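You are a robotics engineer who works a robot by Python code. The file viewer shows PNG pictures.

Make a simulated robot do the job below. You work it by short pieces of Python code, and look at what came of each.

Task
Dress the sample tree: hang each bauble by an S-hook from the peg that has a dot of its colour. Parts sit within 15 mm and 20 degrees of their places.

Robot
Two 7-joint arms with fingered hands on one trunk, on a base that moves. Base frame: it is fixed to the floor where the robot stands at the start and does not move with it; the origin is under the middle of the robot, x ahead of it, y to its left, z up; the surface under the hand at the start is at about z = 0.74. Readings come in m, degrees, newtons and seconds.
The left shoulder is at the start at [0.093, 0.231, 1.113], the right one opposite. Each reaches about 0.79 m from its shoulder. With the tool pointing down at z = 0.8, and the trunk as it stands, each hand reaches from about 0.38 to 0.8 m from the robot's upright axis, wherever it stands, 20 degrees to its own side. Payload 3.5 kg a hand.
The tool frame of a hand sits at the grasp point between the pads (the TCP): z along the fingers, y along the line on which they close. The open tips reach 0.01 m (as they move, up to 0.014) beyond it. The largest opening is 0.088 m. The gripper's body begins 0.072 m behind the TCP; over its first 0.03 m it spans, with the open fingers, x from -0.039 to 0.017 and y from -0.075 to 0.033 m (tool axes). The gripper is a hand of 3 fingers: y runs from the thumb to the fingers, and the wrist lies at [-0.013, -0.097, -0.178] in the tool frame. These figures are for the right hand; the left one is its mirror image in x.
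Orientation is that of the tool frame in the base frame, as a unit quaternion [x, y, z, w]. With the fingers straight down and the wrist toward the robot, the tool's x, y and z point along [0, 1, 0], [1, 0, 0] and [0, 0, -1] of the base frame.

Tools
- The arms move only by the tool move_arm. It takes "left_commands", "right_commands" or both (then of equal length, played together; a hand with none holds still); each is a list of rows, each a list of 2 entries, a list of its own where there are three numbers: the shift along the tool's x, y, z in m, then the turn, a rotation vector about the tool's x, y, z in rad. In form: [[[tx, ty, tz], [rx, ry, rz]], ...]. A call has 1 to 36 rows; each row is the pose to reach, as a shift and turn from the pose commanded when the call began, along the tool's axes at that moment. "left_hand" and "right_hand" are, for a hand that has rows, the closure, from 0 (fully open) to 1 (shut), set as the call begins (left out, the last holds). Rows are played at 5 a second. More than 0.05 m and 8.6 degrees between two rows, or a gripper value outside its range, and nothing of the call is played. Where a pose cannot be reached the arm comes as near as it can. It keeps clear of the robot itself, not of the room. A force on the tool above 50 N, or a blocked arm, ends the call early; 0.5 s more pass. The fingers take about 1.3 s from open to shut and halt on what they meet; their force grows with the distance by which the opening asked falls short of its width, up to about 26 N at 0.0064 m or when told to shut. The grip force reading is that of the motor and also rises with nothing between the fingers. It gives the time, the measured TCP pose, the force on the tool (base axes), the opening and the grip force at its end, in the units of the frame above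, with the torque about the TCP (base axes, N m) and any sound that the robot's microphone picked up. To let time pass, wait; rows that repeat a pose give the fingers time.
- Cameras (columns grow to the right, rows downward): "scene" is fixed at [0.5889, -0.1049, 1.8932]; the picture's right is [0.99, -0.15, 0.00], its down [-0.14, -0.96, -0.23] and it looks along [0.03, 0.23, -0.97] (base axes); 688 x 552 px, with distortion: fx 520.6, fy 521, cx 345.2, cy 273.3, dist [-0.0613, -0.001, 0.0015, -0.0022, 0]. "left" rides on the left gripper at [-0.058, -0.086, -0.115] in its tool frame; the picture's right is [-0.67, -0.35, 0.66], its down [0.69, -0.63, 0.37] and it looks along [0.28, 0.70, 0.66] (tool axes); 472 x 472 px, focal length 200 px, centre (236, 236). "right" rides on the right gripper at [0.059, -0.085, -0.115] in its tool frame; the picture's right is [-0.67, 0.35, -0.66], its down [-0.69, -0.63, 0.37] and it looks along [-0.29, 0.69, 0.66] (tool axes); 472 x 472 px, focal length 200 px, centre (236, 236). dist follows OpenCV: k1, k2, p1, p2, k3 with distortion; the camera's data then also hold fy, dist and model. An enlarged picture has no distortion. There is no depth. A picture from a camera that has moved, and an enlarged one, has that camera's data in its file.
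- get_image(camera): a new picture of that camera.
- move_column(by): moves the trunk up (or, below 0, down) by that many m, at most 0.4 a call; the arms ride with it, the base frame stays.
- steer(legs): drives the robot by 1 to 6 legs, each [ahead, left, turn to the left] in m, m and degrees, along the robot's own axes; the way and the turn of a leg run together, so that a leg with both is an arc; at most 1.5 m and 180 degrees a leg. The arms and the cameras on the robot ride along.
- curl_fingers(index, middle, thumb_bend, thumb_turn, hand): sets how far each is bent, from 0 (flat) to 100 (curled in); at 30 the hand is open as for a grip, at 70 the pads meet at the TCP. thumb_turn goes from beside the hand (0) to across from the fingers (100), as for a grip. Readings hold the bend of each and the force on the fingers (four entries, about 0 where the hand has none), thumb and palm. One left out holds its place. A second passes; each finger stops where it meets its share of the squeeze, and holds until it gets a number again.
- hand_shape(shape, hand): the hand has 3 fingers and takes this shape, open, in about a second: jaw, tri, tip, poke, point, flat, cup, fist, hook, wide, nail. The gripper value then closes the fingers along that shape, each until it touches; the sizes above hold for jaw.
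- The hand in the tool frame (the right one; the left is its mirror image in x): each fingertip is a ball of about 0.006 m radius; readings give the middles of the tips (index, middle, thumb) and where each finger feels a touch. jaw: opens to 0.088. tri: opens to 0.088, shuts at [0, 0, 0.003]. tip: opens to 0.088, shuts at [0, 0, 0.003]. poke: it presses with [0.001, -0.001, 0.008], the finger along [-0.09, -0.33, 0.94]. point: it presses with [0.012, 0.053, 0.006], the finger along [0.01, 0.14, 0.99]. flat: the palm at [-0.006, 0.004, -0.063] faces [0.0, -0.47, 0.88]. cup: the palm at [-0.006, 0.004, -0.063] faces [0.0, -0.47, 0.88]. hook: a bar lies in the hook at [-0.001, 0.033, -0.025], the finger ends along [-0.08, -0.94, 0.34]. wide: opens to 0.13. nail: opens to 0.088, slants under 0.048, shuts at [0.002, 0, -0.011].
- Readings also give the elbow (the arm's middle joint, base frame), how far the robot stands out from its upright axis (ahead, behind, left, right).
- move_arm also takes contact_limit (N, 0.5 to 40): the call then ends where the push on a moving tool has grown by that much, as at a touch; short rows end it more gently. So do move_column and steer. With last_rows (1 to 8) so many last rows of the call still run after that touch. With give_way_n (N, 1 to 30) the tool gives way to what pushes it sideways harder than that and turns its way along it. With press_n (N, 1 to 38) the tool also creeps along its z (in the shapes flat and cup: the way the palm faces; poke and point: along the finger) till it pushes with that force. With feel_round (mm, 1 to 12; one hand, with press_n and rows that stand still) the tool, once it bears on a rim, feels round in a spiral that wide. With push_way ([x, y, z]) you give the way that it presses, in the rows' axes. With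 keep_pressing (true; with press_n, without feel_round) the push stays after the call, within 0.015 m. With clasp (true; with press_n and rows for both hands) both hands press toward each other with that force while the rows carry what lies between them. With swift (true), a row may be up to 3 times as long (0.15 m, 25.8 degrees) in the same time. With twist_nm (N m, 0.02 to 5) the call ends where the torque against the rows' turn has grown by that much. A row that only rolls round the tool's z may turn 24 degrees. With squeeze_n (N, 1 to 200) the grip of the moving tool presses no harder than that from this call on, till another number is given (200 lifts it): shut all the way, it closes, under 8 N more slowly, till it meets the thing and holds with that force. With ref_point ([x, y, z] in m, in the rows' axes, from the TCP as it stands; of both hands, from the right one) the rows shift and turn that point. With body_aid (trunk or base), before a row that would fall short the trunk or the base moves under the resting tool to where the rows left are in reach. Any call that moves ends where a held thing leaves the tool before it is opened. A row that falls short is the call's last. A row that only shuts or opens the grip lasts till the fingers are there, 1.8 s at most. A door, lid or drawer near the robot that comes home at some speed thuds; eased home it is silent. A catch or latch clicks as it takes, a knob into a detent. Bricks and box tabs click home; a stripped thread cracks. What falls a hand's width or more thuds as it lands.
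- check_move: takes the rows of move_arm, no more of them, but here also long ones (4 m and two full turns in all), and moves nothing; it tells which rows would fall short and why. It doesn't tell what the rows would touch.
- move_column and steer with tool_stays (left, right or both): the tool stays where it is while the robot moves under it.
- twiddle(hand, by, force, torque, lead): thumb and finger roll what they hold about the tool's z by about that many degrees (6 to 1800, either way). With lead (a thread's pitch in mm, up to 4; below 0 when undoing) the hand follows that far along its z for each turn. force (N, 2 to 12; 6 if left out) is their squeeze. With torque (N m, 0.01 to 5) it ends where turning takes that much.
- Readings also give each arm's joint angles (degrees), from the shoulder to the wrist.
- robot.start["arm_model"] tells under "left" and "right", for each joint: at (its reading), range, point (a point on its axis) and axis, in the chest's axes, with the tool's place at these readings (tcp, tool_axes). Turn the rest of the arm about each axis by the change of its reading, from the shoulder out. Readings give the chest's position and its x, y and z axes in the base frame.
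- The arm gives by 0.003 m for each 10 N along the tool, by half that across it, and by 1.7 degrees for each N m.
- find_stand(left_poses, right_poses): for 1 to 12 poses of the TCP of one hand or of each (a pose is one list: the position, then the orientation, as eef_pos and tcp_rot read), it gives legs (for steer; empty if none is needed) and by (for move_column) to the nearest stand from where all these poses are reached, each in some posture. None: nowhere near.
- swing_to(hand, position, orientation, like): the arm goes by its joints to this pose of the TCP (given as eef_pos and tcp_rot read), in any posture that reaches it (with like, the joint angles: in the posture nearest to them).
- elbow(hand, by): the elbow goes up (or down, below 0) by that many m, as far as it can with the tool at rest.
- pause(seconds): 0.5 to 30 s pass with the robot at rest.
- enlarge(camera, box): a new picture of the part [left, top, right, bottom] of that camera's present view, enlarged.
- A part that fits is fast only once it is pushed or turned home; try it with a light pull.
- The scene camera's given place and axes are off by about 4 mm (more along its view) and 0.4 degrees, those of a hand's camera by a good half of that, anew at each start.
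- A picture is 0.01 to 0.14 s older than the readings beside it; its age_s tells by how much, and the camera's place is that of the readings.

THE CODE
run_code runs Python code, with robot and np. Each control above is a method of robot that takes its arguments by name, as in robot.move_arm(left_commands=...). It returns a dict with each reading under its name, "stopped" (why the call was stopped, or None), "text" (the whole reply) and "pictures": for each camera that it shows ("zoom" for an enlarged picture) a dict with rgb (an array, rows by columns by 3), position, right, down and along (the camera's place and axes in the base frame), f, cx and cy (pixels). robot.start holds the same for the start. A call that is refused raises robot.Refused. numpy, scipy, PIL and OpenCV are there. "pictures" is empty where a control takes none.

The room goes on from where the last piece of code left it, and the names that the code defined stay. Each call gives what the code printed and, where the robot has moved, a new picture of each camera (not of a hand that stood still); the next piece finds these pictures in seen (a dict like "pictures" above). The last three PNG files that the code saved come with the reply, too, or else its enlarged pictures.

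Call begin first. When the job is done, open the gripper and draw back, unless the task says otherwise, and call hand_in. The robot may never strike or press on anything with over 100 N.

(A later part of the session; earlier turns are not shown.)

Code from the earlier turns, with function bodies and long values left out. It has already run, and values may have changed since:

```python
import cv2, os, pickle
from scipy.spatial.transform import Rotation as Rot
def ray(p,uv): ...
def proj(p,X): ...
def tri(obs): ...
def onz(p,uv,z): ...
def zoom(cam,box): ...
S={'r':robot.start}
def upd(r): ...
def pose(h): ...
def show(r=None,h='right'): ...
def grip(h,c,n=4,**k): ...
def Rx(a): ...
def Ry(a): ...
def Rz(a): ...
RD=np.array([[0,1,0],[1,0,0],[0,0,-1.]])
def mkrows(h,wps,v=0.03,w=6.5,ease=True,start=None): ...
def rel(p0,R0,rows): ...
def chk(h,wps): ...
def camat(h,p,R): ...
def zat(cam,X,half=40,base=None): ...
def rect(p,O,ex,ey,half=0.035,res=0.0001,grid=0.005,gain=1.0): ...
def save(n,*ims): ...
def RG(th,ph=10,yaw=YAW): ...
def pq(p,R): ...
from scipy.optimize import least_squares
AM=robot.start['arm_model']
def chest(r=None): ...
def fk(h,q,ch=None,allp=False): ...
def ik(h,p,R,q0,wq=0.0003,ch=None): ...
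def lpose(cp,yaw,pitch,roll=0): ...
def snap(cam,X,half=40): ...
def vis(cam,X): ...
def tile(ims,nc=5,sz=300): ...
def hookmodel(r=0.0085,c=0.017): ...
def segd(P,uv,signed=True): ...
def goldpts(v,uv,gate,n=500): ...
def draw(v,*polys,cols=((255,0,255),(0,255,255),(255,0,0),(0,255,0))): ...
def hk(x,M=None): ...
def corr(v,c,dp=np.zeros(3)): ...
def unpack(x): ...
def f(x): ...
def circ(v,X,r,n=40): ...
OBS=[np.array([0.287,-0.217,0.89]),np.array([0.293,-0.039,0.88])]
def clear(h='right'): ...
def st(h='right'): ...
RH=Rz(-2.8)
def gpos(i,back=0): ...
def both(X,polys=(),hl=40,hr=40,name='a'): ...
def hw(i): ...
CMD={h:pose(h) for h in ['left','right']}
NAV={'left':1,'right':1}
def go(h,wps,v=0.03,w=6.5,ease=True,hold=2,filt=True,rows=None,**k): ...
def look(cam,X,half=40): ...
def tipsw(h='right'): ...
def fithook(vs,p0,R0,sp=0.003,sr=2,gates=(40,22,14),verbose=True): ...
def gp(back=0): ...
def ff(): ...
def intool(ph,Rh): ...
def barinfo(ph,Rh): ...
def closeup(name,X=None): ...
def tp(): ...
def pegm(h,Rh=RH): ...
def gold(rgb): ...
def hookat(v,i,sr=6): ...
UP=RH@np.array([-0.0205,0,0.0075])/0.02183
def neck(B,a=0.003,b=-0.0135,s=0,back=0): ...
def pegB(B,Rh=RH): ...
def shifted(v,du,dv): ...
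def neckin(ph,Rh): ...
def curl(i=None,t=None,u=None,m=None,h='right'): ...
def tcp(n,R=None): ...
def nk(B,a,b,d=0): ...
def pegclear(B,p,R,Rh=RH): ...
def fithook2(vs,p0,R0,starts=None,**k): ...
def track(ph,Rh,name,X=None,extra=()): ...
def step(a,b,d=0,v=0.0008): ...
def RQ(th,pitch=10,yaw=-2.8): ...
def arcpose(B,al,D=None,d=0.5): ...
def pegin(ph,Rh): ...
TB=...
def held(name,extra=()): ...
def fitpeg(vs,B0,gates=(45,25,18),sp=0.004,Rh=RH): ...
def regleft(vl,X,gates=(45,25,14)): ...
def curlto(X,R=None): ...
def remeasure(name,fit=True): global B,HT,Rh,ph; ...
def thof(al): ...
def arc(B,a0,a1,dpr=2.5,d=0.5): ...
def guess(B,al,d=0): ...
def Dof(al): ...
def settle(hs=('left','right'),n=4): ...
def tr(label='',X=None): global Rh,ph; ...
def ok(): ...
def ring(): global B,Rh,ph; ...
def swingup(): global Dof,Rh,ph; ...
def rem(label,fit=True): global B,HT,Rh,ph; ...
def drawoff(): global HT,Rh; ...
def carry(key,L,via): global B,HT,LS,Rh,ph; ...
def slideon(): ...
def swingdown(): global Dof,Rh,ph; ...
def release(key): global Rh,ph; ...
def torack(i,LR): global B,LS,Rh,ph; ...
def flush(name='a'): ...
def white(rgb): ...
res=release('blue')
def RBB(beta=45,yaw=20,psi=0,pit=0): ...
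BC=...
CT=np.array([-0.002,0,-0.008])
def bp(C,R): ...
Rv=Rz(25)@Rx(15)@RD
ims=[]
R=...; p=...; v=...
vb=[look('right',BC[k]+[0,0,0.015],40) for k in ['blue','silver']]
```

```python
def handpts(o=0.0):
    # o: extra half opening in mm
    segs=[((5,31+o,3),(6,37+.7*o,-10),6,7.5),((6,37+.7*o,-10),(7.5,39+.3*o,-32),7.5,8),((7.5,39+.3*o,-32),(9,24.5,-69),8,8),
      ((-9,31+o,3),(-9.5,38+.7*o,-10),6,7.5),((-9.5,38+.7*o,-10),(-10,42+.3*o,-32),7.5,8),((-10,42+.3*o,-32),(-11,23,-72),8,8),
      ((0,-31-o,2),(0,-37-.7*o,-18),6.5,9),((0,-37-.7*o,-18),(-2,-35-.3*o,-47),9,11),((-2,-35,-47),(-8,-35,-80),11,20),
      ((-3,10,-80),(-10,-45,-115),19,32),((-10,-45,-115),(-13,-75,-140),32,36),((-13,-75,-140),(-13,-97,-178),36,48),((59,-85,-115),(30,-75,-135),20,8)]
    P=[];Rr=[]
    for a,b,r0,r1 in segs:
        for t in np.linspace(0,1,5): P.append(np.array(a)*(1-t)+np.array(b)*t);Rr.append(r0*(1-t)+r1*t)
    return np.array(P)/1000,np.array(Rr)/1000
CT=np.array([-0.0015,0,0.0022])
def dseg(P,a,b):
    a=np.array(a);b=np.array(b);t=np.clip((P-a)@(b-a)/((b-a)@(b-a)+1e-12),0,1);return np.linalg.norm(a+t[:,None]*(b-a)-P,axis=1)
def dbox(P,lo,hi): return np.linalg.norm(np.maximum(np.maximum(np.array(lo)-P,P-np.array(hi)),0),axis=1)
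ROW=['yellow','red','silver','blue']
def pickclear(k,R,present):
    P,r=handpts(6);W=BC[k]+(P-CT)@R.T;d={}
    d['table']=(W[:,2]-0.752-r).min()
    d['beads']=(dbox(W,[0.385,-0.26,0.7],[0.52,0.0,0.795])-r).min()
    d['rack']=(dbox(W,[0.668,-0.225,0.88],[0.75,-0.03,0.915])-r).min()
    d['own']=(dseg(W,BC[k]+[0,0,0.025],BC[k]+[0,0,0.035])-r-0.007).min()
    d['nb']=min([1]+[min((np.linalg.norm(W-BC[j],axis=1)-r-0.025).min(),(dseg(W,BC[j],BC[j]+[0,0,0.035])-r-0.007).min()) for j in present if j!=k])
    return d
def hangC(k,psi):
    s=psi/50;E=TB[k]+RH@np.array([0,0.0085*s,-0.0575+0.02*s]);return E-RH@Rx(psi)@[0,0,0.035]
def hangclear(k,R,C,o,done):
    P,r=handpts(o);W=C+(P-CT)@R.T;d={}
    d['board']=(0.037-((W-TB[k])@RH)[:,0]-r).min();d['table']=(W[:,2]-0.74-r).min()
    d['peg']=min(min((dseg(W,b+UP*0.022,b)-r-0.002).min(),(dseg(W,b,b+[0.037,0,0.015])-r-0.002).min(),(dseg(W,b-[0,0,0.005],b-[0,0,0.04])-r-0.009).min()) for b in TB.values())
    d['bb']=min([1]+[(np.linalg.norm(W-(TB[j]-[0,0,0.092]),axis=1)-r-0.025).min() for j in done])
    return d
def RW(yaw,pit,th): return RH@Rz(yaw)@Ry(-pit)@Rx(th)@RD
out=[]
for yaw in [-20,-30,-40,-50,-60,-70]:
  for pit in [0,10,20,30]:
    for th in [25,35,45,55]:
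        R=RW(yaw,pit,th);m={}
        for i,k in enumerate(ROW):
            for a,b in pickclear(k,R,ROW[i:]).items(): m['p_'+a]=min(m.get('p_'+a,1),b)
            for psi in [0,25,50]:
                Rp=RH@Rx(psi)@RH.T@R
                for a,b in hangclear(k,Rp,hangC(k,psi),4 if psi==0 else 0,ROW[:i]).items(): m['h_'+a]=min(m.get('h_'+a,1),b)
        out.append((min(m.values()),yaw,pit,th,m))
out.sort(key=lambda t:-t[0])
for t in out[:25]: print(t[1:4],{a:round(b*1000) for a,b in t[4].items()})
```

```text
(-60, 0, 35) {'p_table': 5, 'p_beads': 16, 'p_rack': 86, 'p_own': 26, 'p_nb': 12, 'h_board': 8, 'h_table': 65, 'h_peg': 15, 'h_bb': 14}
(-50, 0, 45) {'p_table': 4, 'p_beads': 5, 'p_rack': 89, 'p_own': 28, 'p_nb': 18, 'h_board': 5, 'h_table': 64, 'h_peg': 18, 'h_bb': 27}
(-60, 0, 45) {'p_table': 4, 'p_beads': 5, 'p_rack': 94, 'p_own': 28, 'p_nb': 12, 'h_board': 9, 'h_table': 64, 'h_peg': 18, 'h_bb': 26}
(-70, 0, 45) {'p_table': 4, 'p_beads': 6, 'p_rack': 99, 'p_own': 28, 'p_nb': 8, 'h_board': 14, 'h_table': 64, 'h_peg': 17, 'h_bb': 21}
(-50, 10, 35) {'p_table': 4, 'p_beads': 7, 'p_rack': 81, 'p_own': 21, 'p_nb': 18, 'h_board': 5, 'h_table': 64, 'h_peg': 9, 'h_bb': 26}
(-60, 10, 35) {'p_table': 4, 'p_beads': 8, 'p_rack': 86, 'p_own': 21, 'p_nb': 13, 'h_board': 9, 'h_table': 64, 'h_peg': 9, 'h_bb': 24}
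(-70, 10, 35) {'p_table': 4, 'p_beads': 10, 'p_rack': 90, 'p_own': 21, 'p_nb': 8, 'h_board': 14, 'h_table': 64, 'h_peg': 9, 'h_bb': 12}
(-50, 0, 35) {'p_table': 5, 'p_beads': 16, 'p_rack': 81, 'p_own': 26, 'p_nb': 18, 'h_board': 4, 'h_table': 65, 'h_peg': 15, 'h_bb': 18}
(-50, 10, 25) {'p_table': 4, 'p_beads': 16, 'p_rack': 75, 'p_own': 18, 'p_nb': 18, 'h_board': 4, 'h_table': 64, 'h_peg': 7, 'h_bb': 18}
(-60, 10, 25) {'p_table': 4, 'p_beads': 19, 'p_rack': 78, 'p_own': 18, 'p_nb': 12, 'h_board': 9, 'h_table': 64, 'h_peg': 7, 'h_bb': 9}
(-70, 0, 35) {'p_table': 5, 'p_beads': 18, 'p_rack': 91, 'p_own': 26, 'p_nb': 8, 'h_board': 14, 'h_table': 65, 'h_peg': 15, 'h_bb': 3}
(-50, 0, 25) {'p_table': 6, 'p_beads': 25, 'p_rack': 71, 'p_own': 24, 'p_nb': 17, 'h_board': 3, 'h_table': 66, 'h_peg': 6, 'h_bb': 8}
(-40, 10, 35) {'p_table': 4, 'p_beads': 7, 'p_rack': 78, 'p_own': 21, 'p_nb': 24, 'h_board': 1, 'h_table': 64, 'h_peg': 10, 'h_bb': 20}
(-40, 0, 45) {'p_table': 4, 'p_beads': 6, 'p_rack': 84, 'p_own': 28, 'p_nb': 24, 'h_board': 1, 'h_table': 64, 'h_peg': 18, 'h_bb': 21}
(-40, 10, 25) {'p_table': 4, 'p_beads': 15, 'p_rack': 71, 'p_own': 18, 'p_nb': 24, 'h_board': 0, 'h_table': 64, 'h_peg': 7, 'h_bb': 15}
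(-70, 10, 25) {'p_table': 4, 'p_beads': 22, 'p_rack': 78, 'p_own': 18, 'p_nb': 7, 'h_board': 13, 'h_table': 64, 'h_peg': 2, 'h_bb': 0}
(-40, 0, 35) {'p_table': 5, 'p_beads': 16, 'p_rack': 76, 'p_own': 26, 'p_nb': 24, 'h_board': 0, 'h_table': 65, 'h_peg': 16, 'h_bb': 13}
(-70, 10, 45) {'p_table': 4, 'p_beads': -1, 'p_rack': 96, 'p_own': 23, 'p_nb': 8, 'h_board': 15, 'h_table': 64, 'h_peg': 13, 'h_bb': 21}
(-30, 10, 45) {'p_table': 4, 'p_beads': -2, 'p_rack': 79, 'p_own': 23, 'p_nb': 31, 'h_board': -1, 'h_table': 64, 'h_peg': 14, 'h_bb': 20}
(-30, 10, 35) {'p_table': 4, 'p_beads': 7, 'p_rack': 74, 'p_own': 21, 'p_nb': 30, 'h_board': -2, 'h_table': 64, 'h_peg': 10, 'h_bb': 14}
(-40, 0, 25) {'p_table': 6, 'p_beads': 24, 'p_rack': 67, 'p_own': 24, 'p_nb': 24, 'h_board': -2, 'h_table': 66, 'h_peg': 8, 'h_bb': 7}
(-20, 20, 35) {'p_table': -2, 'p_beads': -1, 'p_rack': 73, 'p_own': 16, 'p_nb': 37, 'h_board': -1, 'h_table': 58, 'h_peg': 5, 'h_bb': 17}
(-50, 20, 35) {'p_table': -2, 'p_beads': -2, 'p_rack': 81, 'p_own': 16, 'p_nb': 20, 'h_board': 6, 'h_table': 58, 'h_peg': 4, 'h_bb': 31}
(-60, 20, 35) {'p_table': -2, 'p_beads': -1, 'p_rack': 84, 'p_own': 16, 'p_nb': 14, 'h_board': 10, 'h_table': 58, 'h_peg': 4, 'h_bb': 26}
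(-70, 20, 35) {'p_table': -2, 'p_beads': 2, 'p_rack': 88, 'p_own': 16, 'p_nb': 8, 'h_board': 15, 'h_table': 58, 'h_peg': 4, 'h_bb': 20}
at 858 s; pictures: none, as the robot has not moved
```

```python
print(AM['right']['range']);print(TB,BC,CT,OBS)
q0=np.array(S['r']['right_joint angles'],float);print(q0)
def clr(q,ch=None):
    pts=fk('right',q,ch,allp=True)[2];out=[]
    for o in OBS:
        best=9
        for a,b in [(pts[1],pts[3]),(pts[3],pts[5])]:
            t=np.clip((o-a)@(b-a)/((b-a)@(b-a)),0,1);best=min(best,np.linalg.norm(a+t*(b-a)-o))
        out.append(best-0.06)
    return round(min(out),3),pts[3].round(3)
for g in [(-60,0,35),(-50,0,35),(-40,0,35),(-50,0,45)]:
    R=RW(*g);print(g)
    for k in BC:
        q,e1,e2=ik('right',*bp(BC[k],R),q0);print('  pick',k,q.round(0),round(e1,1),round(e2,1),clr(q))
        for psi in (0,50):
            R2=RH@Rx(psi)@RH.T@R
            q2,e1,e2=ik('right',*bp(hangC(k,psi),R2),q);print('      psi',psi,q2.round(0),round(e1,1),round(e2,1),clr(q2))
```

```text
[[-66.0, 170.0], [-23.0, 147.0], [-147.0, 147.0], [2.0, 144.0], [-164.0, 164.0], [-164.0, 164.0], [-172.0, 172.0]]
{'yellow': array([0.6938, 0.2126, 1.1275]), 'red': array([0.6994, 0.28  , 1.0143]), 'blue': array([0.6918, 0.1435, 1.0154]), 'silver': array([0.6939, 0.2118, 0.9082])} {'blue': array([ 0.603, -0.009,  0.768]), 'silver': array([ 0.5995, -0.0816,  0.768 ]), 'red': array([ 0.596, -0.154,  0.768]), 'yellow': array([ 0.5925, -0.2266,  0.768 ])} [-0.0015  0.      0.0022] [array([ 0.287, -0.217,  0.89 ]), array([ 0.293, -0.039,  0.88 ])]
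[ 79.1  67.1 -56.9 104.9 100.2 -66.4  55.2]
(-60, 0, 35)
  pick blue [ 24.  10.  -9. 105.   8. -94. 118.] 0.0 0.0 (np.float64(-0.026), array([ 0.202, -0.058,  0.812]))
      psi 0 [  60.   -3.  -10.   84.   12. -117.  132.] 0.0 0.0 (np.float64(0.039), array([0.341, 0.049, 0.911]))
      psi 50 [  54.   -2.    2.   94.   37. -101.  144.] 0.0 0.0 (np.float64(0.016), array([0.326, 0.034, 0.89 ]))
  pick silver [ 21.  16.  -1. 107.  15. -88. 110.] 0.0 0.0 (np.float64(-0.016), array([ 0.188, -0.095,  0.815]))
      psi 0 [  59.   -6.  -22.   64.    3. -100.  143.] 0.0 0.0 (np.float64(0.049), array([0.331, 0.068, 0.907]))
      psi 50 [ 49.  -4. -10.  79.  22. -76. 144.] 0.0 0.0 (np.float64(0.017), array([0.301, 0.042, 0.871]))
  pick red [ 19.  23.   6. 104.  22. -82. 104.] 0.0 0.0 (np.float64(0.031), array([ 0.177, -0.135,  0.826]))
      psi 0 [  78.  -10.  -22.   54.   15. -113.  151.] 0.0 0.0 (np.float64(0.122), array([0.364, 0.115, 0.986]))
      psi 50 [ 65.  -9. -10.  75.  24. -89. 156.] 0.0 0.0 (np.float64(0.076), array([0.343, 0.087, 0.931]))
  pick yellow [ 17.  33.  10.  98.  31. -74.  99.] 0.0 0.0 (np.float64(-0.026), array([ 0.168, -0.183,  0.849]))
      psi 0 [  80.   -9.   -6.   72.   17. -130.  139.] 0.0 0.0 (np.float64(0.126), array([0.374, 0.106, 0.998]))
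      psi 50 [  73.   -8.    5.   86.   36. -114.  155.] 0.0 0.0 (np.float64(0.099), array([0.366, 0.089, 0.968]))
(-50, 0, 35)
  pick blue [ 23.  16.  -9. 107.  17. -87. 110.] 0.0 0.0 (np.float64(-0.029), array([ 0.198, -0.091,  0.817]))
      psi 0 [  58.    2.  -12.   88.   20. -113.  123.] 0.0 0.0 (np.float64(0.018), array([0.343, 0.022, 0.906]))
      psi 50 [ 51.   3.  -2.  95.  40. -89. 134.] 0.0 0.0 (np.float64(-0.013), array([0.319, 0.006, 0.879]))
  pick silver [ 20.  24.  -3. 107.  24. -82. 103.] 0.0 0.0 (np.float64(0.009), array([ 0.183, -0.133,  0.826]))
      psi 0 [ 56.  -1. -25.  70.   9. -94. 133.] 0.0 0.0 (np.float64(0.024), array([0.33 , 0.041, 0.897]))
      psi 50 [ 46.  -0. -14.  80.  24. -64. 134.] 0.0 0.0 (np.float64(-0.003), array([0.297, 0.02 , 0.862]))
  pick red [ 17.  33.   2. 103.  33. -74.  98.] 0.0 0.0 (np.float64(-0.006), array([ 0.169, -0.18 ,  0.848]))
      psi 0 [  74.   -5.  -26.   63.   21. -108.  141.] 0.0 0.0 (np.float64(0.1), array([0.369, 0.088, 0.97 ]))
      psi 50 [ 61.  -5. -14.  78.  25. -79. 146.] 0.0 0.0 (np.float64(0.053), array([0.341, 0.065, 0.917]))
  pick yellow [ 15.  45.   3.  96.  41. -63.  94.] 0.0 0.0 (np.float64(-0.051), array([ 0.158, -0.229,  0.884]))
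      psi 0 [  77.   -4.   -9.   78.   26. -127.  132.] 0.0 0.0 (np.float64(0.109), array([0.381, 0.079, 0.988]))
      psi 50 [  69.   -3.   -1.   89.   39. -104.  147.] 0.0 0.0 (np.float64(0.073), array([0.367, 0.059, 0.95 ]))
(-40, 0, 35)
  pick blue [ 23.  24. -11. 107.  26. -81. 103.] 0.0 0.0 (np.float64(-0.009), array([ 0.199, -0.129,  0.83 ]))
      psi 0 [  57.    8.  -14.   91.   29. -108.  116.] 0.0 0.0 (np.float64(0.002), array([ 0.346, -0.008,  0.905]))
      psi 50 [ 48.   8.  -5.  95.  44. -77. 124.] 0.0 0.0 (np.float64(-0.039), array([ 0.314, -0.022,  0.873]))
  pick silver [ 20.  34.  -7. 105.  34. -73.  98.] 0.0 0.0 (np.float64(0.009), array([ 0.183, -0.179,  0.85 ]))
      psi 0 [ 55.   4. -27.  75.  15. -88. 123.] 0.0 0.0 (np.float64(0.003), array([0.332, 0.015, 0.893]))
      psi 50 [ 45.   4. -16.  79.  28. -52. 122.] 0.0 0.0 (np.float64(-0.022), array([ 0.296, -0.001,  0.859]))
  pick red [ 17.  45.  -5. 101.  43. -63.  93.] 0.0 0.0 (np.float64(-0.046), array([ 0.168, -0.228,  0.885]))
      psi 0 [  72.    0.  -28.   69.   27. -103.  132.] 0.0 0.0 (np.float64(0.083), array([0.375, 0.061, 0.963]))
      psi 50 [ 59.  -1. -17.  79.  27. -67. 136.] 0.0 0.0 (np.float64(0.032), array([0.34 , 0.042, 0.907]))
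  pick yellow [ 15.  58.  -7.  92.  52. -48.  86.] 0.0 0.0 (np.float64(-0.008), array([ 0.16 , -0.27 ,  0.934]))
      psi 0 [  76.    3.  -13.   82.   37. -123.  126.] 0.0 0.0 (np.float64(0.096), array([0.39 , 0.047, 0.986]))
      psi 50 [ 65.   2.  -5.  91.  43. -92. 138.] 0.0 0.0 (np.float64(0.049), array([0.366, 0.029, 0.938]))
(-50, 0, 45)
  pick blue [ 18.  15.  -8. 108.  11. -72. 108.] 0.0 0.0 (np.float64(-0.024), array([ 0.171, -0.09 ,  0.81 ]))
      psi 0 [  52.    3.  -13.   94.   14. -101.  124.] 0.0 0.0 (np.float64(-0.007), array([0.324, 0.009, 0.884]))
      psi 50 [ 46.   0.  -3.  98.  30. -78. 137.] 0.0 0.0 (np.float64(-0.01), array([0.297, 0.013, 0.862]))
  pick silver [ 15.  21.   1. 107.  21. -67. 100.] 0.0 0.0 (np.float64(0.011), array([ 0.157, -0.125,  0.817]))
      psi 0 [ 50.  -1. -24.  76.  -1. -83. 133.] 0.0 0.0 (np.float64(0.009), array([0.307, 0.033, 0.873]))
      psi 50 [ 42.  -4. -13.  81.  12. -53. 138.] 0.0 0.0 (np.float64(0.015), array([0.274, 0.033, 0.849]))
  pick red [ 13.  29.   7. 103.  31. -61.  92.] 0.0 0.0 (np.float64(0.003), array([ 0.148, -0.164,  0.834]))
      psi 0 [  67.   -5.  -25.   71.   10. -100.  141.] 0.0 0.0 (np.float64(0.074), array([0.353, 0.077, 0.938]))
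      psi 50 [ 56.  -8. -14.  80.  12. -69. 151.] 0.0 0.0 (np.float64(0.05), array([0.319, 0.074, 0.898]))
  pick yellow [ 11.  39.   9.  95.  42. -52.  85.] 0.0 0.0 (np.float64(-0.045), array([ 0.141, -0.21 ,  0.863]))
      psi 0 [  71.   -2.  -12.   86.   21. -118.  133.] 0.0 0.0 (np.float64(0.083), array([0.371, 0.065, 0.96 ]))
      psi 50 [ 63.  -6.  -3.  94.  29. -94. 149.] 0.0 0.0 (np.float64(0.059), array([0.349, 0.065, 0.927]))
at 858 s; pictures: none, as the robot has not moved
```

```python
def ikz(h,p,R,q0,ze,ch=None):
    rg=np.array(AM[h]['range'])
    def f(q):
        P,RR,pts=fk(h,q,ch,allp=True)
        return np.r_[(P-p)*10,Rot.from_matrix(R.T@RR).as_rotvec(),(pts[3][2]-ze)*0.3]
    s=least_squares(f,np.clip(q0,rg[:,0]+6,rg[:,1]-6),bounds=(rg[:,0]+5,rg[:,1]-5))
    return s.x,np.linalg.norm(s.fun[:3])*100,np.degrees(np.linalg.norm(s.fun[3:6]))
for g in [(-60,0,35),(-50,0,35),(-50,0,45)]:
    R=RW(*g);print(g)
    for k in ['yellow','blue']:
        q,e1,e2=ikz('right',*bp(BC[k],R),q0,1.02);print('  pick',k,q.round(0),round(e1,1),round(e2,1),clr(q))
    for k in BC:
        for psi in (0,50):
            R2=RH@Rx(psi)@RH.T@R
            q2,e1,e2=ikz('right',*bp(hangC(k,psi),R2),q,1.02);print('      ',k,'psi',psi,q2.round(0),round(e1,1),round(e2,1),clr(q2))
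```

```text
(-60, 0, 35)
  pick yellow [ 32.  76. -44.  99.  34. -59. 149.] 0.0 0.0 (np.float64(0.029), array([ 0.205, -0.297,  1.02 ]))
  pick blue [  45.   48.  -51.  107.   38. -101.  167.] 0.1 0.2 (np.float64(-0.016), array([ 0.286, -0.203,  0.932]))
       blue psi 0 [  72.   24.  -44.   85.   54. -124.  167.] 0.0 0.1 (np.float64(0.079), array([ 0.395, -0.053,  0.987]))
       blue psi 50 [ 59.  24. -25.  94.  53. -91. 167.] 0.1 0.2 (np.float64(0.029), array([ 0.36 , -0.08 ,  0.933]))
       silver psi 0 [  71.   11.  -54.   65.   38. -106.  167.] 0.1 0.1 (np.float64(0.062), array([0.382, 0.013, 0.959]))
       silver psi 50 [ 57.  15. -36.  80.  36. -72. 167.] 0.1 0.2 (np.float64(-0.005), array([ 0.347, -0.036,  0.906]))
       red psi 0 [  85.    1.  -46.   55.   44. -116.  166.] 0.0 0.0 (np.float64(0.131), array([0.393, 0.082, 1.02 ]))
       red psi 50 [ 68.   1. -24.  75.  35. -89. 167.] 0.1 0.1 (np.float64(0.064), array([0.368, 0.047, 0.946]))
       yellow psi 0 [  83.    4.  -23.   73.   44. -139.  158.] 0.0 0.0 (np.float64(0.124), array([0.4  , 0.058, 1.02 ]))
       yellow psi 50 [  73.    3.   -9.   86.   49. -113.  167.] 0.0 0.0 (np.float64(0.085), array([0.387, 0.038, 0.976]))
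(-50, 0, 35)
  pick yellow [ 28.  77. -39.  97.  35. -45. 133.] 0.0 0.0 (np.float64(0.03), array([ 0.193, -0.301,  1.02 ]))
  pick blue [ 55.  59. -67. 108.  37. -85. 167.] 0.0 0.1 (np.float64(0.04), array([ 0.304, -0.23 ,  0.993]))
       blue psi 0 [  77.   34.  -54.   89.   59. -110.  160.] 0.0 0.0 (np.float64(0.11), array([ 0.4  , -0.092,  1.02 ]))
       blue psi 50 [ 64.  39. -42.  96.  52. -68. 167.] 0.1 0.1 (np.float64(0.082), array([ 0.366, -0.138,  0.978]))
       silver psi 0 [ 79.  21. -71.  71.  49. -94. 167.] 0.0 0.0 (np.float64(0.094), array([ 0.404, -0.025,  1.002]))
       silver psi 50 [ 59.  23. -47.  81.  33. -56. 167.] 0.1 0.2 (np.float64(0.019), array([ 0.356, -0.071,  0.925]))
       red psi 0 [  84.    8.  -51.   63.   48. -109.  159.] 0.0 0.0 (np.float64(0.121), array([0.403, 0.047, 1.02 ]))
       red psi 50 [ 69.  13. -38.  78.  39. -74. 167.] 0.1 0.1 (np.float64(0.058), array([ 0.383, -0.003,  0.959]))
       yellow psi 0 [  82.   10.  -27.   78.   51. -131.  150.] 0.0 0.0 (np.float64(0.116), array([0.407, 0.024, 1.02 ]))
       yellow psi 50 [ 74.  21. -27.  90.  57. -93. 167.] 0.0 0.0 (np.float64(0.088), array([ 0.401, -0.041,  0.996]))
(-50, 0, 45)
  pick yellow [ 25.  77. -41.  96.  16. -34. 150.] 0.0 0.0 (np.float64(0.018), array([ 0.182, -0.304,  1.02 ]))
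  pick blue [ 43.  57. -57. 109.  22. -77. 167.] 0.1 0.1 (np.float64(-0.002), array([ 0.269, -0.236,  0.956]))
       blue psi 0 [  74.   37.  -58.   95.   49. -101.  167.] 0.0 0.0 (np.float64(0.109), array([ 0.392, -0.114,  1.016]))
       blue psi 50 [ 54.  28. -30.  98.  37. -69. 167.] 0.1 0.2 (np.float64(0.024), array([ 0.339, -0.106,  0.917]))
       silver psi 0 [ 68.  20. -61.  77.  31. -91. 167.] 0.1 0.1 (np.float64(0.048), array([ 0.381, -0.039,  0.955]))
       silver psi 50 [ 50.  15. -36.  81.  15. -53. 167.] 0.1 0.2 (np.float64(-0.041), array([ 0.32 , -0.042,  0.88 ]))
       red psi 0 [  81.   13.  -56.   72.   42. -103.  167.] 0.0 0.0 (np.float64(0.107), array([0.404, 0.021, 1.01 ]))
       red psi 50 [ 61.   4. -29.  80.  20. -70. 167.] 0.1 0.1 (np.float64(0.029), array([0.352, 0.025, 0.917]))
       yellow psi 0 [  80.   19.  -37.   87.   51. -121.  159.] 0.0 0.0 (np.float64(0.11), array([ 0.41 , -0.017,  1.02 ]))
       yellow psi 50 [ 67.  12. -20.  94.  40. -91. 167.] 0.1 0.1 (np.float64(0.049), array([ 0.379, -0.01 ,  0.952]))
at 858 s; pictures: none, as the robot has not moved
```

```python
cp,cR=chest()
for dz,dx,dy in [(0.18,0,0),(0.25,0,0),(0.2,0.04,-0.05)]:
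  ch=(cp+[dx,dy,dz],cR)
  for g in [(-55,0,35)]:
    R=RW(*g);print(dz,dx,dy,g)
    for k in BC:
        q,e1,e2=ik('right',*bp(BC[k],R),q0,ch=ch);print('  pick',k,q.round(0),round(e1,1),round(e2,1),clr(q,ch))
        for psi in (0,50):
            R2=RH@Rx(psi)@RH.T@R
            q2,e1,e2=ik('right',*bp(hangC(k,psi),R2),q,ch=ch);print('      psi',psi,q2.round(0),round(e1,1),round(e2,1),clr(q2,ch))
```

```text
0.18 0 0 (-55, 0, 35)
  pick blue [ 22.   9. -12.  72. -15. -51. 119.] 0.0 0.0 (np.float64(0.015), array([ 0.188, -0.054,  0.988]))
      psi 0 [ 47.   1. -20.  69.  -2. -83. 130.] 0.0 0.0 (np.float64(0.114), array([0.299, 0.019, 1.044]))
      psi 50 [ 40.   3.  -9.  77.  27. -58. 126.] 0.0 0.0 (np.float64(0.088), array([ 0.272, -0.007,  1.023]))
  pick silver [ 20.  14.  -6.  73.  -7. -45. 108.] 0.0 0.0 (np.float64(0.02), array([ 0.178, -0.085,  0.99 ]))
      psi 0 [ 70.  -9. -72.  11.  19. -52. 161.] 2.8 1.6 (np.float64(0.22), array([0.337, 0.107, 1.117]))
      psi 50 [ 48.  -4. -14.  42.   9. -26. 127.] 0.0 0.0 (np.float64(0.126), array([0.298, 0.043, 1.048]))
  pick red [ 19.  20.  -0.  69.   2. -38.  96.] 0.0 0.0 (np.float64(0.054), array([ 0.177, -0.116,  0.999]))
      psi 0 [ 72. -12. -36.  29.   3. -76. 152.] 0.0 0.0 (np.float64(0.245), array([0.345, 0.118, 1.136]))
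      psi 50 [ 53.  -8. -18.  56.   9. -49. 143.] 0.0 0.0 (np.float64(0.154), array([0.308, 0.068, 1.065]))
  pick yellow [ 20.  27.   2.  62.  15. -31.  84.] 0.0 0.0 (np.float64(0.026), array([ 0.184, -0.152,  1.015]))
      psi 0 [  60.   -4.  -21.   71.    9. -104.  137.] 0.0 0.0 (np.float64(0.176), array([0.337, 0.059, 1.09 ]))
      psi 50 [ 50.  -3. -10.  84.  26. -78. 141.] 0.0 0.0 (np.float64(0.132), array([0.308, 0.037, 1.055]))
0.25 0 0 (-55, 0, 35)
  pick blue [ 28.   4.  -7.  47. -38. -33. 129.] 0.0 0.0 (np.float64(0.059), array([ 0.219, -0.026,  1.066]))
      psi 0 [ 47.  -2. -20.  54. -13. -68. 133.] 0.0 0.0 (np.float64(0.184), array([0.297, 0.03 , 1.114]))
      psi 50 [ 40.   4. -12.  63.  24. -41. 121.] 0.0 0.0 (np.float64(0.153), array([ 0.273, -0.008,  1.093]))
  pick silver [ 26.   8.   2.  48. -30. -25. 112.] 0.0 0.0 (np.float64(0.053), array([ 0.212, -0.053,  1.065]))
      psi 0 [ 65.  -6. -85.  11.  18. -36. 165.] 32.7 10.5 (np.float64(0.228), array([0.326, 0.086, 1.161]))
      psi 50 [ 60.  -5. -37.  11. -12.  -7. 166.] 19.6 3.5 (np.float64(0.217), array([0.33 , 0.072, 1.158]))
  pick red [ 27.  12.  13.  44. -13. -16.  84.] 0.0 0.0 (np.float64(0.073), array([ 0.219, -0.076,  1.071]))
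      psi 0 [ 76. -13. -84.  11.  34. -52. 161.] 10.6 6.3 (np.float64(0.31), array([0.336, 0.133, 1.208]))
      psi 50 [ 56. -11. -12.  35.  -3. -28. 140.] 0.0 0.0 (np.float64(0.238), array([0.314, 0.086, 1.149]))
  pick yellow [32. 21. 13. 29. 26. -7. 45.] 0.0 0.0 (np.float64(0.069), array([ 0.245, -0.116,  1.095]))
      psi 0 [ 56.  -4. -24.  63.   1. -91. 138.] 0.0 0.0 (np.float64(0.223), array([0.323, 0.058, 1.145]))
      psi 50 [ 46.  -3. -12.  76.  21. -64. 136.] 0.0 0.0 (np.float64(0.181), array([0.291, 0.032, 1.111]))
0.2 0.04 -0.05 (-55, 0, 35)
  pick blue [ 17.   5. -18.  74. -24. -54. 128.] 0.0 0.0 (np.float64(0.022), array([ 0.201, -0.082,  1.   ]))
      psi 0 [ 44.  -4. -26.  70.  -5. -87. 138.] 0.0 0.0 (np.float64(0.117), array([ 0.318, -0.01 ,  1.053]))
      psi 50 [ 35.  -1. -16.  80.  17. -56. 134.] 0.0 0.0 (np.float64(0.089), array([ 0.284, -0.037,  1.029]))
  pick silver [ 14.   9. -10.  77. -18. -47. 116.] 0.0 0.0 (np.float64(0.031), array([ 0.185, -0.111,  1.   ]))
      psi 0 [ 68. -14. -79.  11.  21. -54. 168.] 5.8 3.6 (np.float64(0.218), array([0.356, 0.079, 1.128]))
      psi 50 [ 45. -11. -13.  41. -10. -24. 139.] 0.0 0.0 (np.float64(0.131), array([0.314, 0.023, 1.061]))
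  pick red [ 12.  14.  -3.  76.  -8. -40. 103.] 0.0 0.0 (np.float64(0.048), array([ 0.178, -0.139,  1.004]))
      psi 0 [ 80. -20. -62.  12.  24. -71. 163.] 0.6 0.5 (np.float64(0.287), array([0.363, 0.119, 1.181]))
      psi 50 [ 50. -13. -23.  54.  -2. -48. 153.] 0.0 0.0 (np.float64(0.158), array([0.328, 0.042, 1.079]))
  pick yellow [ 12.  19.   4.  72.   4. -33.  88.] 0.0 0.0 (np.float64(0.021), array([ 0.18 , -0.167,  1.012]))
      psi 0 [  57.   -9.  -28.   71.    8. -108.  145.] 0.0 0.0 (np.float64(0.181), array([0.358, 0.032, 1.101]))
      psi 50 [ 46.  -7. -18.  86.  18. -77. 148.] 0.0 0.0 (np.float64(0.13), array([0.324, 0.006, 1.062]))
at 858 s; pictures: none, as the robot has not moved
```

```python
p,R=CMD['left'];go('left',[(p+[-0.06,0.06,0],R)],v=0.08)
p,R=CMD['right'];go('right',[(p+[-0.03,-0.06,0],R)],v=0.08)
r=upd(robot.move_column(by=0.18));print(r['stopped'],r['chest position'],r['chest axes'],r['trunk travel left (down, up)'])
for h in CMD: CMD[h]=pose(h);NAV[h]=1;print(h,CMD[h][0])
st('right');print(S['r']['left_joint angles'],S['r']['left_elbow'])
RG=RW(-55,0,35)
print(chk('right',[((0.56,-0.1,1.05),RG),((0.56,-0.2,0.92),RG),bp(BC['yellow'],RG)]))
```

```text
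None [0.011, 0.2195, 1.2843] [[0.9996, -0.0004, -0.0287], [0.0004, 1.0, 0.0002], [0.0287, -0.0002, 0.9996]] [-0.362, 0.093]
left [0.5409 0.3478 1.1598]
right [0.5617 0.0198 1.1392]
  elbow [0.2657, -0.2423, 1.2793] q [64.7, 66.7, -52.8, 97.0, 106.2, -66.3, 40.5] clear 0.332 stop None
[50.3, 57.8, -39.9, 122.4, 56.7, -69.3, 66.3] [0.2596, 0.6682, 1.2078]
every row is in reach
right fingertips at the last pose, as now bent (base frame): [[0.612, -0.247, 0.77], [0.603, -0.253, 0.762], [0.576, -0.198, 0.769]]
at 864 s; pictures: scene, right, left
```

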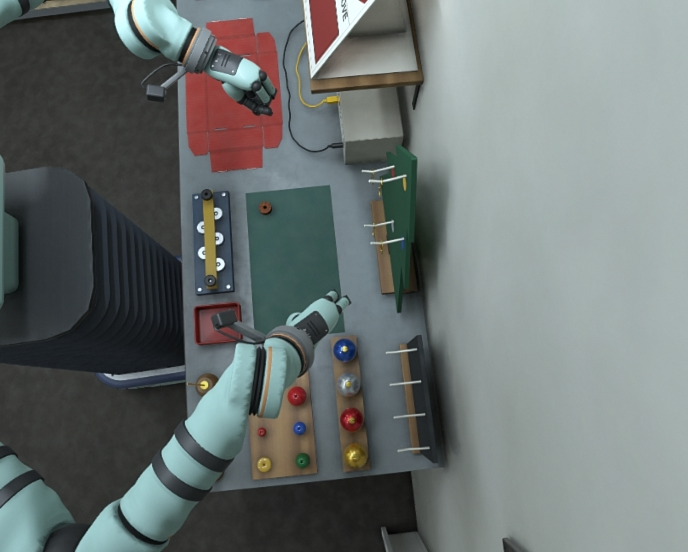

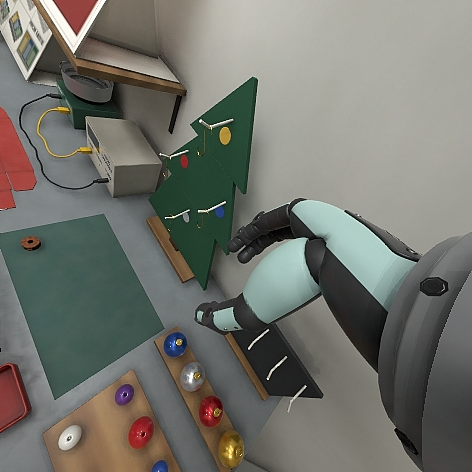

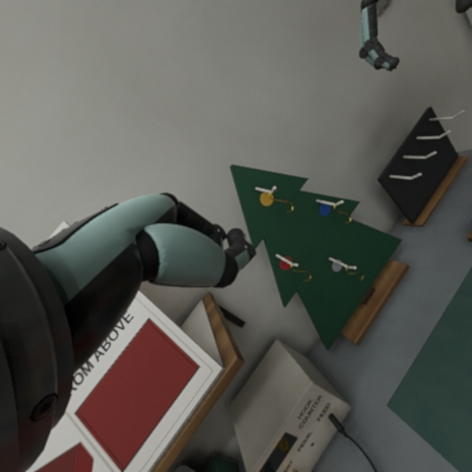

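```python
q0=np.array(S['r']['right_joint angles'],float)
print(fk('right',q0,allp=True)[2][1],S['r']['stands out'])
cp,cR=chest()
for dx in (0,0.06):
  ch=(cp+[dx,0,0],cR);print(dx)
  for k in BC:
    q,e1,e2=ikz('right',*bp(BC[k],RG),q0,1.1,ch=ch);print('  pick',k,q.round(0),round(e1,1),round(e2,1),clr(q,ch))
    q,e1,e2=ik('right',*bp(BC[k],RG),q0,ch=ch);print('  pick',k,q.round(0),round(e1,1),round(e2,1),clr(q,ch))
    for psi in (0,50):
        R2=RH@Rx(psi)@RH.T@RG
        q2,e1,e2=ik('right',*bp(hangC(k,psi),R2),q,ch=ch);print('      psi',psi,q2.round(0),round(e1,1),round(e2,1),clr(q2,ch))
```

```text
[ 0.0654 -0.0176  1.2942] [0.593, 0.259, 0.524, 0.534]
0
  pick blue [ 43.  28. -75.  54.  12. -54. 167.] 0.0 0.0 (np.float64(0.072), array([ 0.266, -0.11 ,  1.085]))
  pick blue [ 24.   8. -14.  53. -18. -44. 121.] 0.0 0.0 (np.float64(0.033), array([ 0.197, -0.042,  1.019]))
      psi 0 [ 50.  -1. -22.  45.  -2. -70. 132.] 0.0 0.0 (np.float64(0.173), array([0.293, 0.034, 1.101]))
      psi 50 [ 42.   4. -13.  57.  30. -46. 122.] 0.0 0.0 (np.float64(0.134), array([ 0.27 , -0.005,  1.07 ]))
  pick silver [ 42.  36. -77.  55.  10. -46. 167.] 0.0 0.0 (np.float64(0.081), array([ 0.257, -0.15 ,  1.099]))
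  pick silver [ 22.  13.  -8.  54. -11. -38. 109.] 0.0 0.0 (np.float64(0.032), array([ 0.188, -0.074,  1.019]))
      psi 0 [ 62.  -6. -86.  11.  27. -35. 158.] 34.4 11.1 (np.float64(0.201), array([0.295, 0.086, 1.127]))
      psi 50 [ 61.  -4. -77.  11.  32. -10. 166.] 22.8 2.8 (np.float64(0.192), array([0.3  , 0.072, 1.126]))
  pick red [ 38.  41. -70.  51.   5. -34. 160.] 0.0 0.0 (np.float64(0.081), array([ 0.239, -0.175,  1.1  ]))
  pick red [ 22.  18.  -3.  50.  -1. -30.  95.] 0.0 0.0 (np.float64(0.061), array([ 0.189, -0.104,  1.027]))
      psi 0 [ 74. -12. -86.  11.  43. -48. 153.] 17.6 9.7 (np.float64(0.277), array([0.304, 0.126, 1.176]))
      psi 50 [ 68. -10. -33.  12.  23. -22. 142.] 0.7 0.1 (np.float64(0.264), array([0.313, 0.106, 1.172]))
  pick yellow [ 36.  42. -65.  40.   2. -19. 152.] 0.0 0.0 (np.float64(0.062), array([ 0.232, -0.182,  1.1  ]))
  pick yellow [ 26.  25.  -3.  39.  14. -21.  78.] 0.0 0.0 (np.float64(0.045), array([ 0.204, -0.136,  1.049]))
      psi 0 [ 62.  -4. -25.  50.  11. -90. 137.] 0.0 0.0 (np.float64(0.229), array([0.318, 0.064, 1.149]))
      psi 50 [ 50.  -2. -12.  65.  27. -66. 137.] 0.0 0.0 (np.float64(0.173), array([0.293, 0.034, 1.101]))
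0.06
  pick blue [ 31.  33. -66.  72.   7. -65. 167.] 0.0 0.1 (np.float64(0.069), array([ 0.276, -0.149,  1.064]))
  pick blue [ 11.   8. -15.  71. -17. -50. 119.] 0.0 0.0 (np.float64(0.019), array([ 0.19 , -0.052,  0.994]))
      psi 0 [ 36.  -0. -24.  69.  -2. -83. 131.] 0.0 0.0 (np.float64(0.117), array([0.301, 0.015, 1.048]))
      psi 50 [ 29.   2. -13.  77.  27. -57. 127.] 0.0 0.0 (np.float64(0.091), array([ 0.273, -0.012,  1.027]))
  pick silver [ 30.  42. -67.  73.   5. -56. 167.] 0.0 0.0 (np.float64(0.084), array([ 0.266, -0.189,  1.084]))
  pick silver [  9.  13.  -8.  72.  -9. -43. 107.] 0.0 0.0 (np.float64(0.022), array([ 0.18 , -0.08 ,  0.996]))
      psi 0 [ 59. -11. -73.  11.  18. -52. 162.] 3.0 1.7 (np.float64(0.222), array([0.34 , 0.107, 1.121]))
      psi 50 [ 37.  -6. -18.  41.   8. -25. 129.] 0.0 0.0 (np.float64(0.13), array([0.301, 0.042, 1.053]))
  pick red [ 29.  48. -66.  70.   2. -44. 165.] 0.0 0.0 (np.float64(0.076), array([ 0.252, -0.217,  1.1  ]))
  pick red [  9.  17.  -1.  69.   2. -36.  92.] 0.0 0.0 (np.float64(0.052), array([ 0.179, -0.107,  1.002]))
      psi 0 [ 61. -13. -41.  30.   6. -77. 154.] 0.0 0.0 (np.float64(0.246), array([0.349, 0.114, 1.139]))
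      psi 50 [ 42.  -9. -22.  56.   8. -48. 145.] 0.0 0.0 (np.float64(0.155), array([0.311, 0.064, 1.068]))
  pick yellow [ 24.  51. -57.  62.  -2. -30. 155.] 0.0 0.0 (np.float64(0.06), array([ 0.233, -0.229,  1.1  ]))
  pick yellow [ 11.  23.   4.  61.  16. -29.  77.] 0.0 0.0 (np.float64(0.03), array([ 0.187, -0.139,  1.016]))
      psi 0 [  49.   -5.  -25.   72.   10. -105.  139.] 0.0 0.0 (np.float64(0.177), array([0.34 , 0.053, 1.093]))
      psi 50 [ 39.  -4. -14.  84.  26. -77. 142.] 0.0 0.0 (np.float64(0.132), array([0.31 , 0.031, 1.058]))
at 864 s; pictures: none, as the robot has not moved
```

```python
go('right',[((0.55,-0.03,1.08),RW(-15,0,25))],v=0.08,w=25);st()
go('right',[((0.55,-0.08,1.0),RG)],v=0.08,w=25,right_hand=0.25);st()
```

```text
Traceback (most recent call last):
  File "code80", line 2, in <module>
    go('right',[((0.55,-0.03,1.08),RW(-15,0,25))],v=0.08,w=25);st()
    ~~^^^^^^^^^^^^^^^^^^^^^^^^^^^^^^^^^^^^^^^^^^^^^^^^^^^^^^^^
  File "code21", line 8, in go
    r=upd(robot.move_arm(**{h+'_commands':rel(*CMD[h],part)},**k))
          ~~~~~~~~~~~~~~^^^^^^^^^^^^^^^^^^^^^^^^^^^^^^^^^^^^^^^^^
Refused: row 1 steps farther than a row can; nothing moved
at 864 s; pictures: scene
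```

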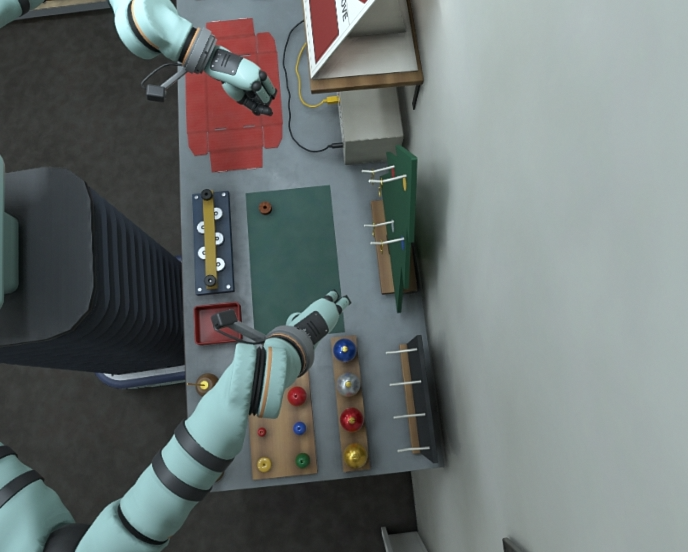

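```python
go('right',[((0.55,-0.03,1.08),RW(-15,0,25))],v=0.02,w=5);st()
go('right',[((0.55,-0.08,1.0),RG)],v=0.02,w=5,right_hand=0.25);st()
```

```text
  elbow [0.2164, -0.2783, 1.2626] q [51.7, 74.2, -53.8, 112.2, 69.2, -61.5, 102.0] clear 0.303 stop None
  elbow [0.2031, -0.2652, 1.18] q [35.9, 63.4, -49.8, 112.7, 42.7, -86.3, 156.5] clear 0.217 stop None
at 870 s; pictures: scene, right
```

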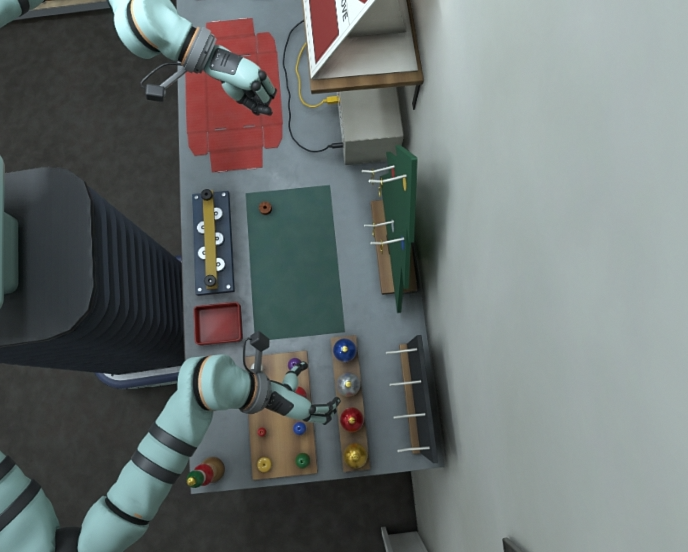

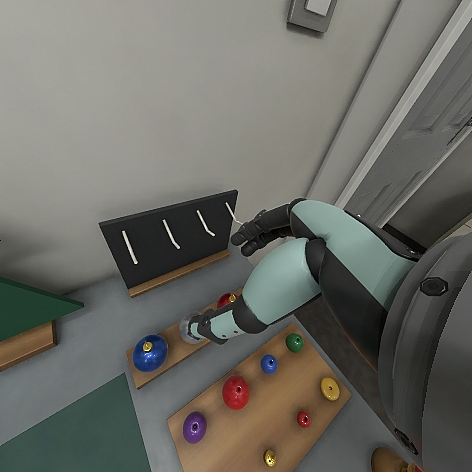

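```python
VS={}
for k in BC: VS[k]=look('scene',BC[k]+[0,0,0.01],22)
zt=RG[:,2]
p,R=bp(BC['yellow'],RG)
go('right',[(p-0.12*zt+[0,0.03,0.02],R)],v=0.02);st()
v1=look('right',BC['yellow']+[0,0,0.01],50)
go('right',[(p-0.06*zt,R)],v=0.012);st()
v2=look('right',BC['yellow']+[0,0,0.01],60)
k='yellow'
save('a',*[draw(v,circ(v,BC[k],0.025),[BC[k]+[0,0,0.035]]) for v in (VS[k],v1,v2)])
```

```text
  elbow [0.1512, -0.286, 1.182] q [24.4, 69.2, -54.0, 88.7, 21.0, -43.8, 148.0] clear 0.11 stop None
  elbow [0.1822, -0.2445, 1.1295] q [27.2, 55.5, -55.0, 65.5, 12.6, -31.1, 142.9] clear 0.071 stop None
at 877 s; pictures: scene, right, a.png
```

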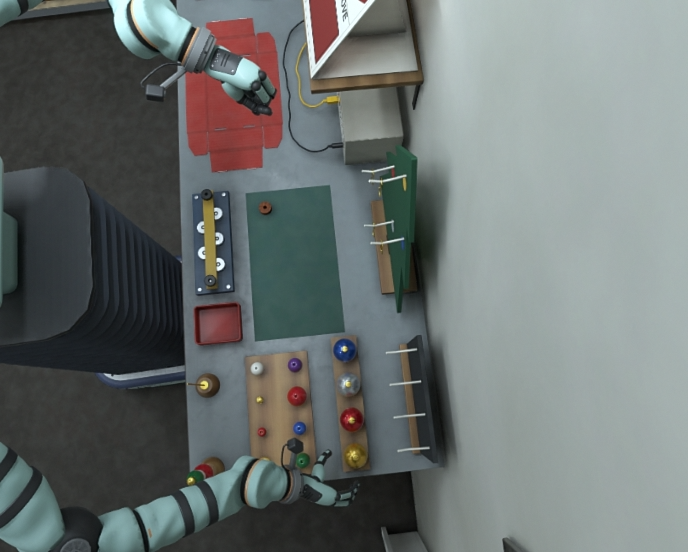

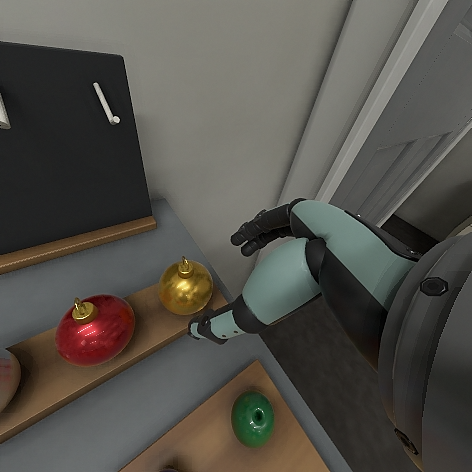

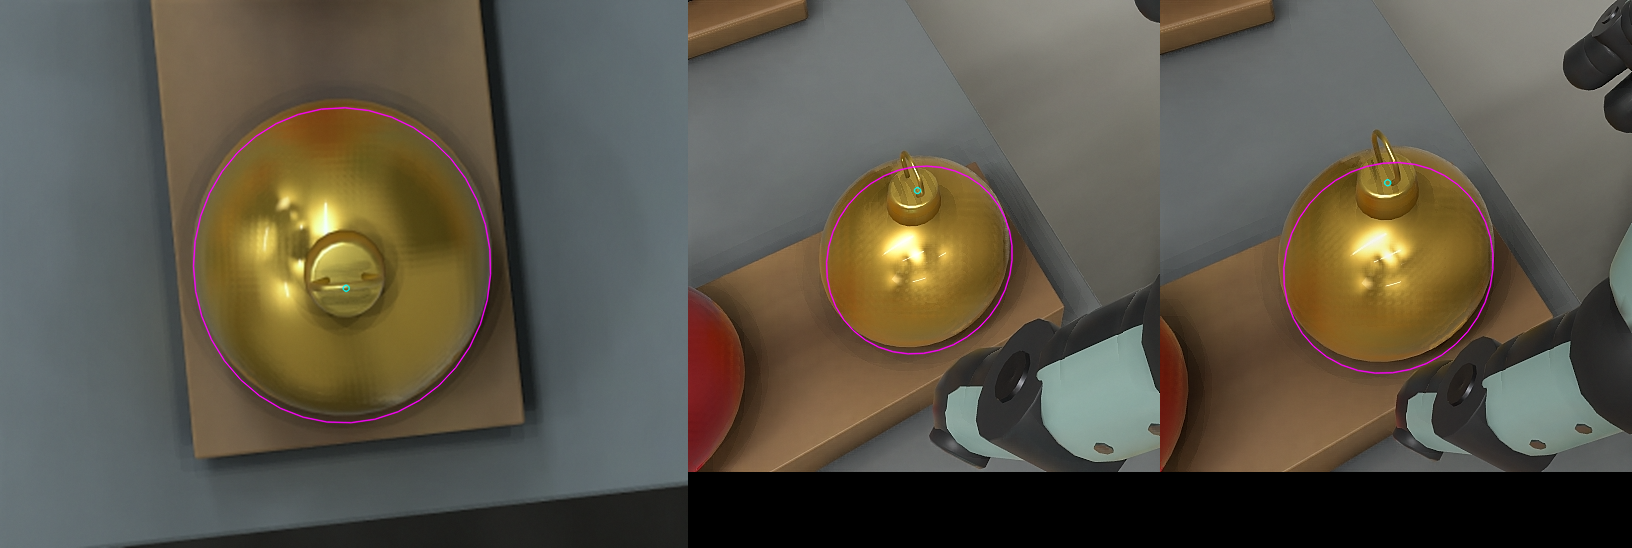

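```python
from scipy.ndimage import map_coordinates
def edges(v,X,r,gate,n=120):
    im=cv2.GaussianBlur(v['rgb'].astype(np.float32),(0,0),1.0)
    uv=proj(v,circ(v,X,r,n+1))[:-1];c=proj(v,X)[0];out=[];s=np.arange(-gate,gate+0.01,0.5)
    for u in uv:
        d=(u-c)/np.linalg.norm(u-c);P=u+np.outer(s,d)
        if P.min()<1 or P[:,0].max()>im.shape[1]-2 or P[:,1].max()>im.shape[0]-2: continue
        val=np.stack([map_coordinates(im[...,j],[P[:,1],P[:,0]],order=1) for j in range(3)],1)
        g=np.linalg.norm(np.gradient(val,axis=0),axis=1);i=g.argmax()
        if g[i]>1.0 and 0<i<len(s)-1: out.append(P[i]+0.5)
    return np.array(out)
def sres(v,P,X,r):
    o=v['position'];D=np.array([ray(v,u)[1] for u in P]);w=X-o
    return np.linalg.norm(w-(D@w)[:,None]*D,axis=1)-r
def fitsph(vs,X0,r0=0.025,gates=(14,7,4),fixr=False,ws=None,sp=0.01):
    x=np.r_[X0,r0];ws=ws or [1]*len(vs)
    for g in gates:
        Ps=[edges(v,x[:3],x[3],g) for v in vs]
        f=lambda x:np.concatenate([w*sres(v,P,x[:3],x[3])*1000 for v,P,w in zip(vs,Ps,ws) if len(P)]+[[(x[3]-r0)*(1e5 if fixr else 1e2)],(x[:3]-X0)/sp*0.3])
        s=least_squares(f,x,loss='cauchy',f_scale=0.3,x_scale=1e-3);x=s.x
    print('  sphere',(x*1000).round(1),'med res',[np.median(np.abs(sres(v,P,x[:3],x[3]))*1000).round(2) for v,P in zip(vs,Ps) if len(P)])
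    return x[:3],x[3]
X,r_=fitsph([VS['yellow'],v1,v2],BC['yellow']+[0,0.001,0.003])
X2,r2=fitsph([v1,v2],X)
save('a',*[draw(v,circ(v,X,r_),[X+[0,0,0.035]],[X+[0,0,0.031]]) for v in (VS[k],v1,v2)])
```

```text
sphere [ 592.5 -225.6  773.4   24.9] med res [np.float64(0.39), np.float64(0.15), np.float64(0.38)]
  sphere [ 585.8 -223.2  787.4   23.1] med res [np.float64(0.19), np.float64(0.09)]
at 877 s; pictures: a.png
```

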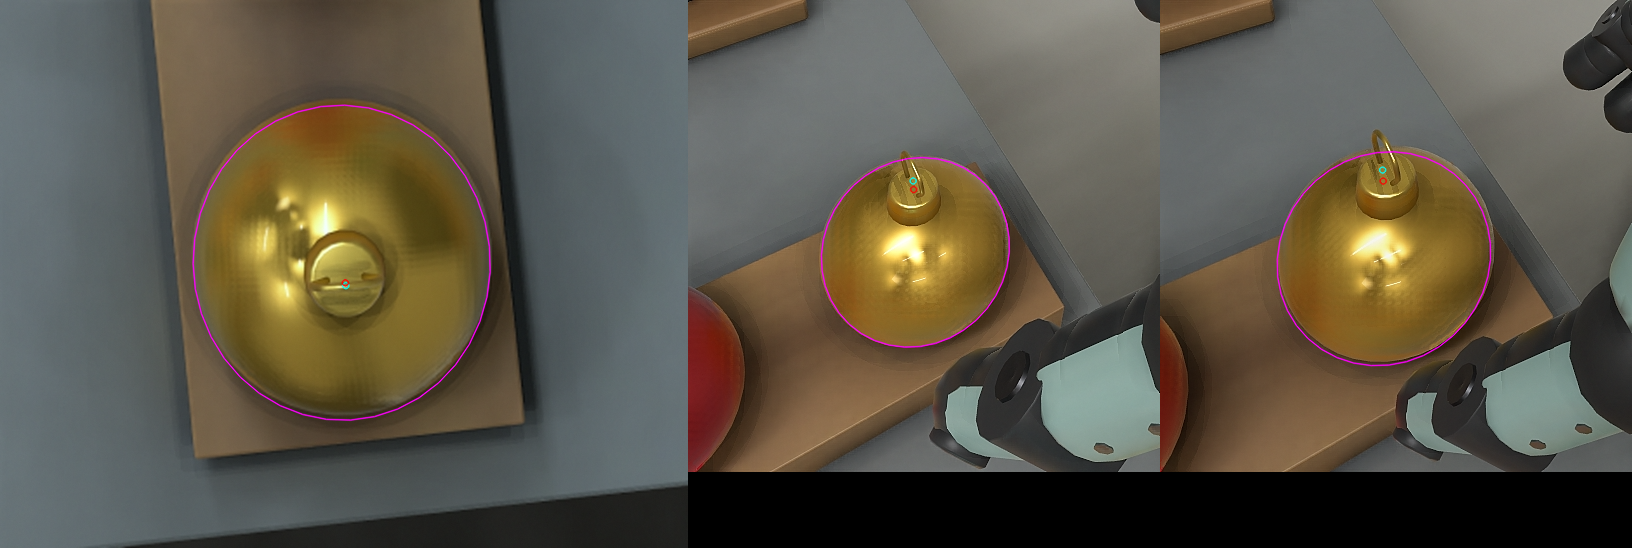

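```python
BC['yellow']=X.copy()
p,R=bp(BC['yellow'],RG)
go('right',[(p-0.028*zt,R)],v=0.006,hold=3);st();ff()
v3=look('right',BC['yellow']+[0,0,0.008],62)
X3,r3=fitsph([v3],X,fixr=True)
X4,r4=fitsph([VS['yellow'],v1,v2,v3],X)
e3=look('right',X3+[0,0,0.035],25)
save('a',*[draw(v,circ(v,X3,0.025),[X3+[0,0,0.035]],[X3+[0,0,0.031]]) for v in (v3,e3)])
```

```text
elbow [0.2046, -0.2185, 1.1126] q [30.5, 49.5, -57.0, 56.0, 9.8, -27.6, 142.9] clear 0.067 stop None
  F [0.0, -0.3, 0.9] ff [0.0, 0.0, 0.0, 0.0, 0.0, 0.1] open 0.0657 grip 0.0 tips [[0.0051, 0.039, 0.003], [-0.009, 0.0392, 0.0025], [-0.0009, -0.0401, 0.0017]]
  sphere [ 591.7 -227.   774.2   25. ] med res [np.float64(0.08)]
  sphere [ 591.  -225.6  776.7   24.3] med res [np.float64(0.25), np.float64(0.32), np.float64(0.18), np.float64(0.3)]
at 879 s; pictures: scene, right, a.png
```

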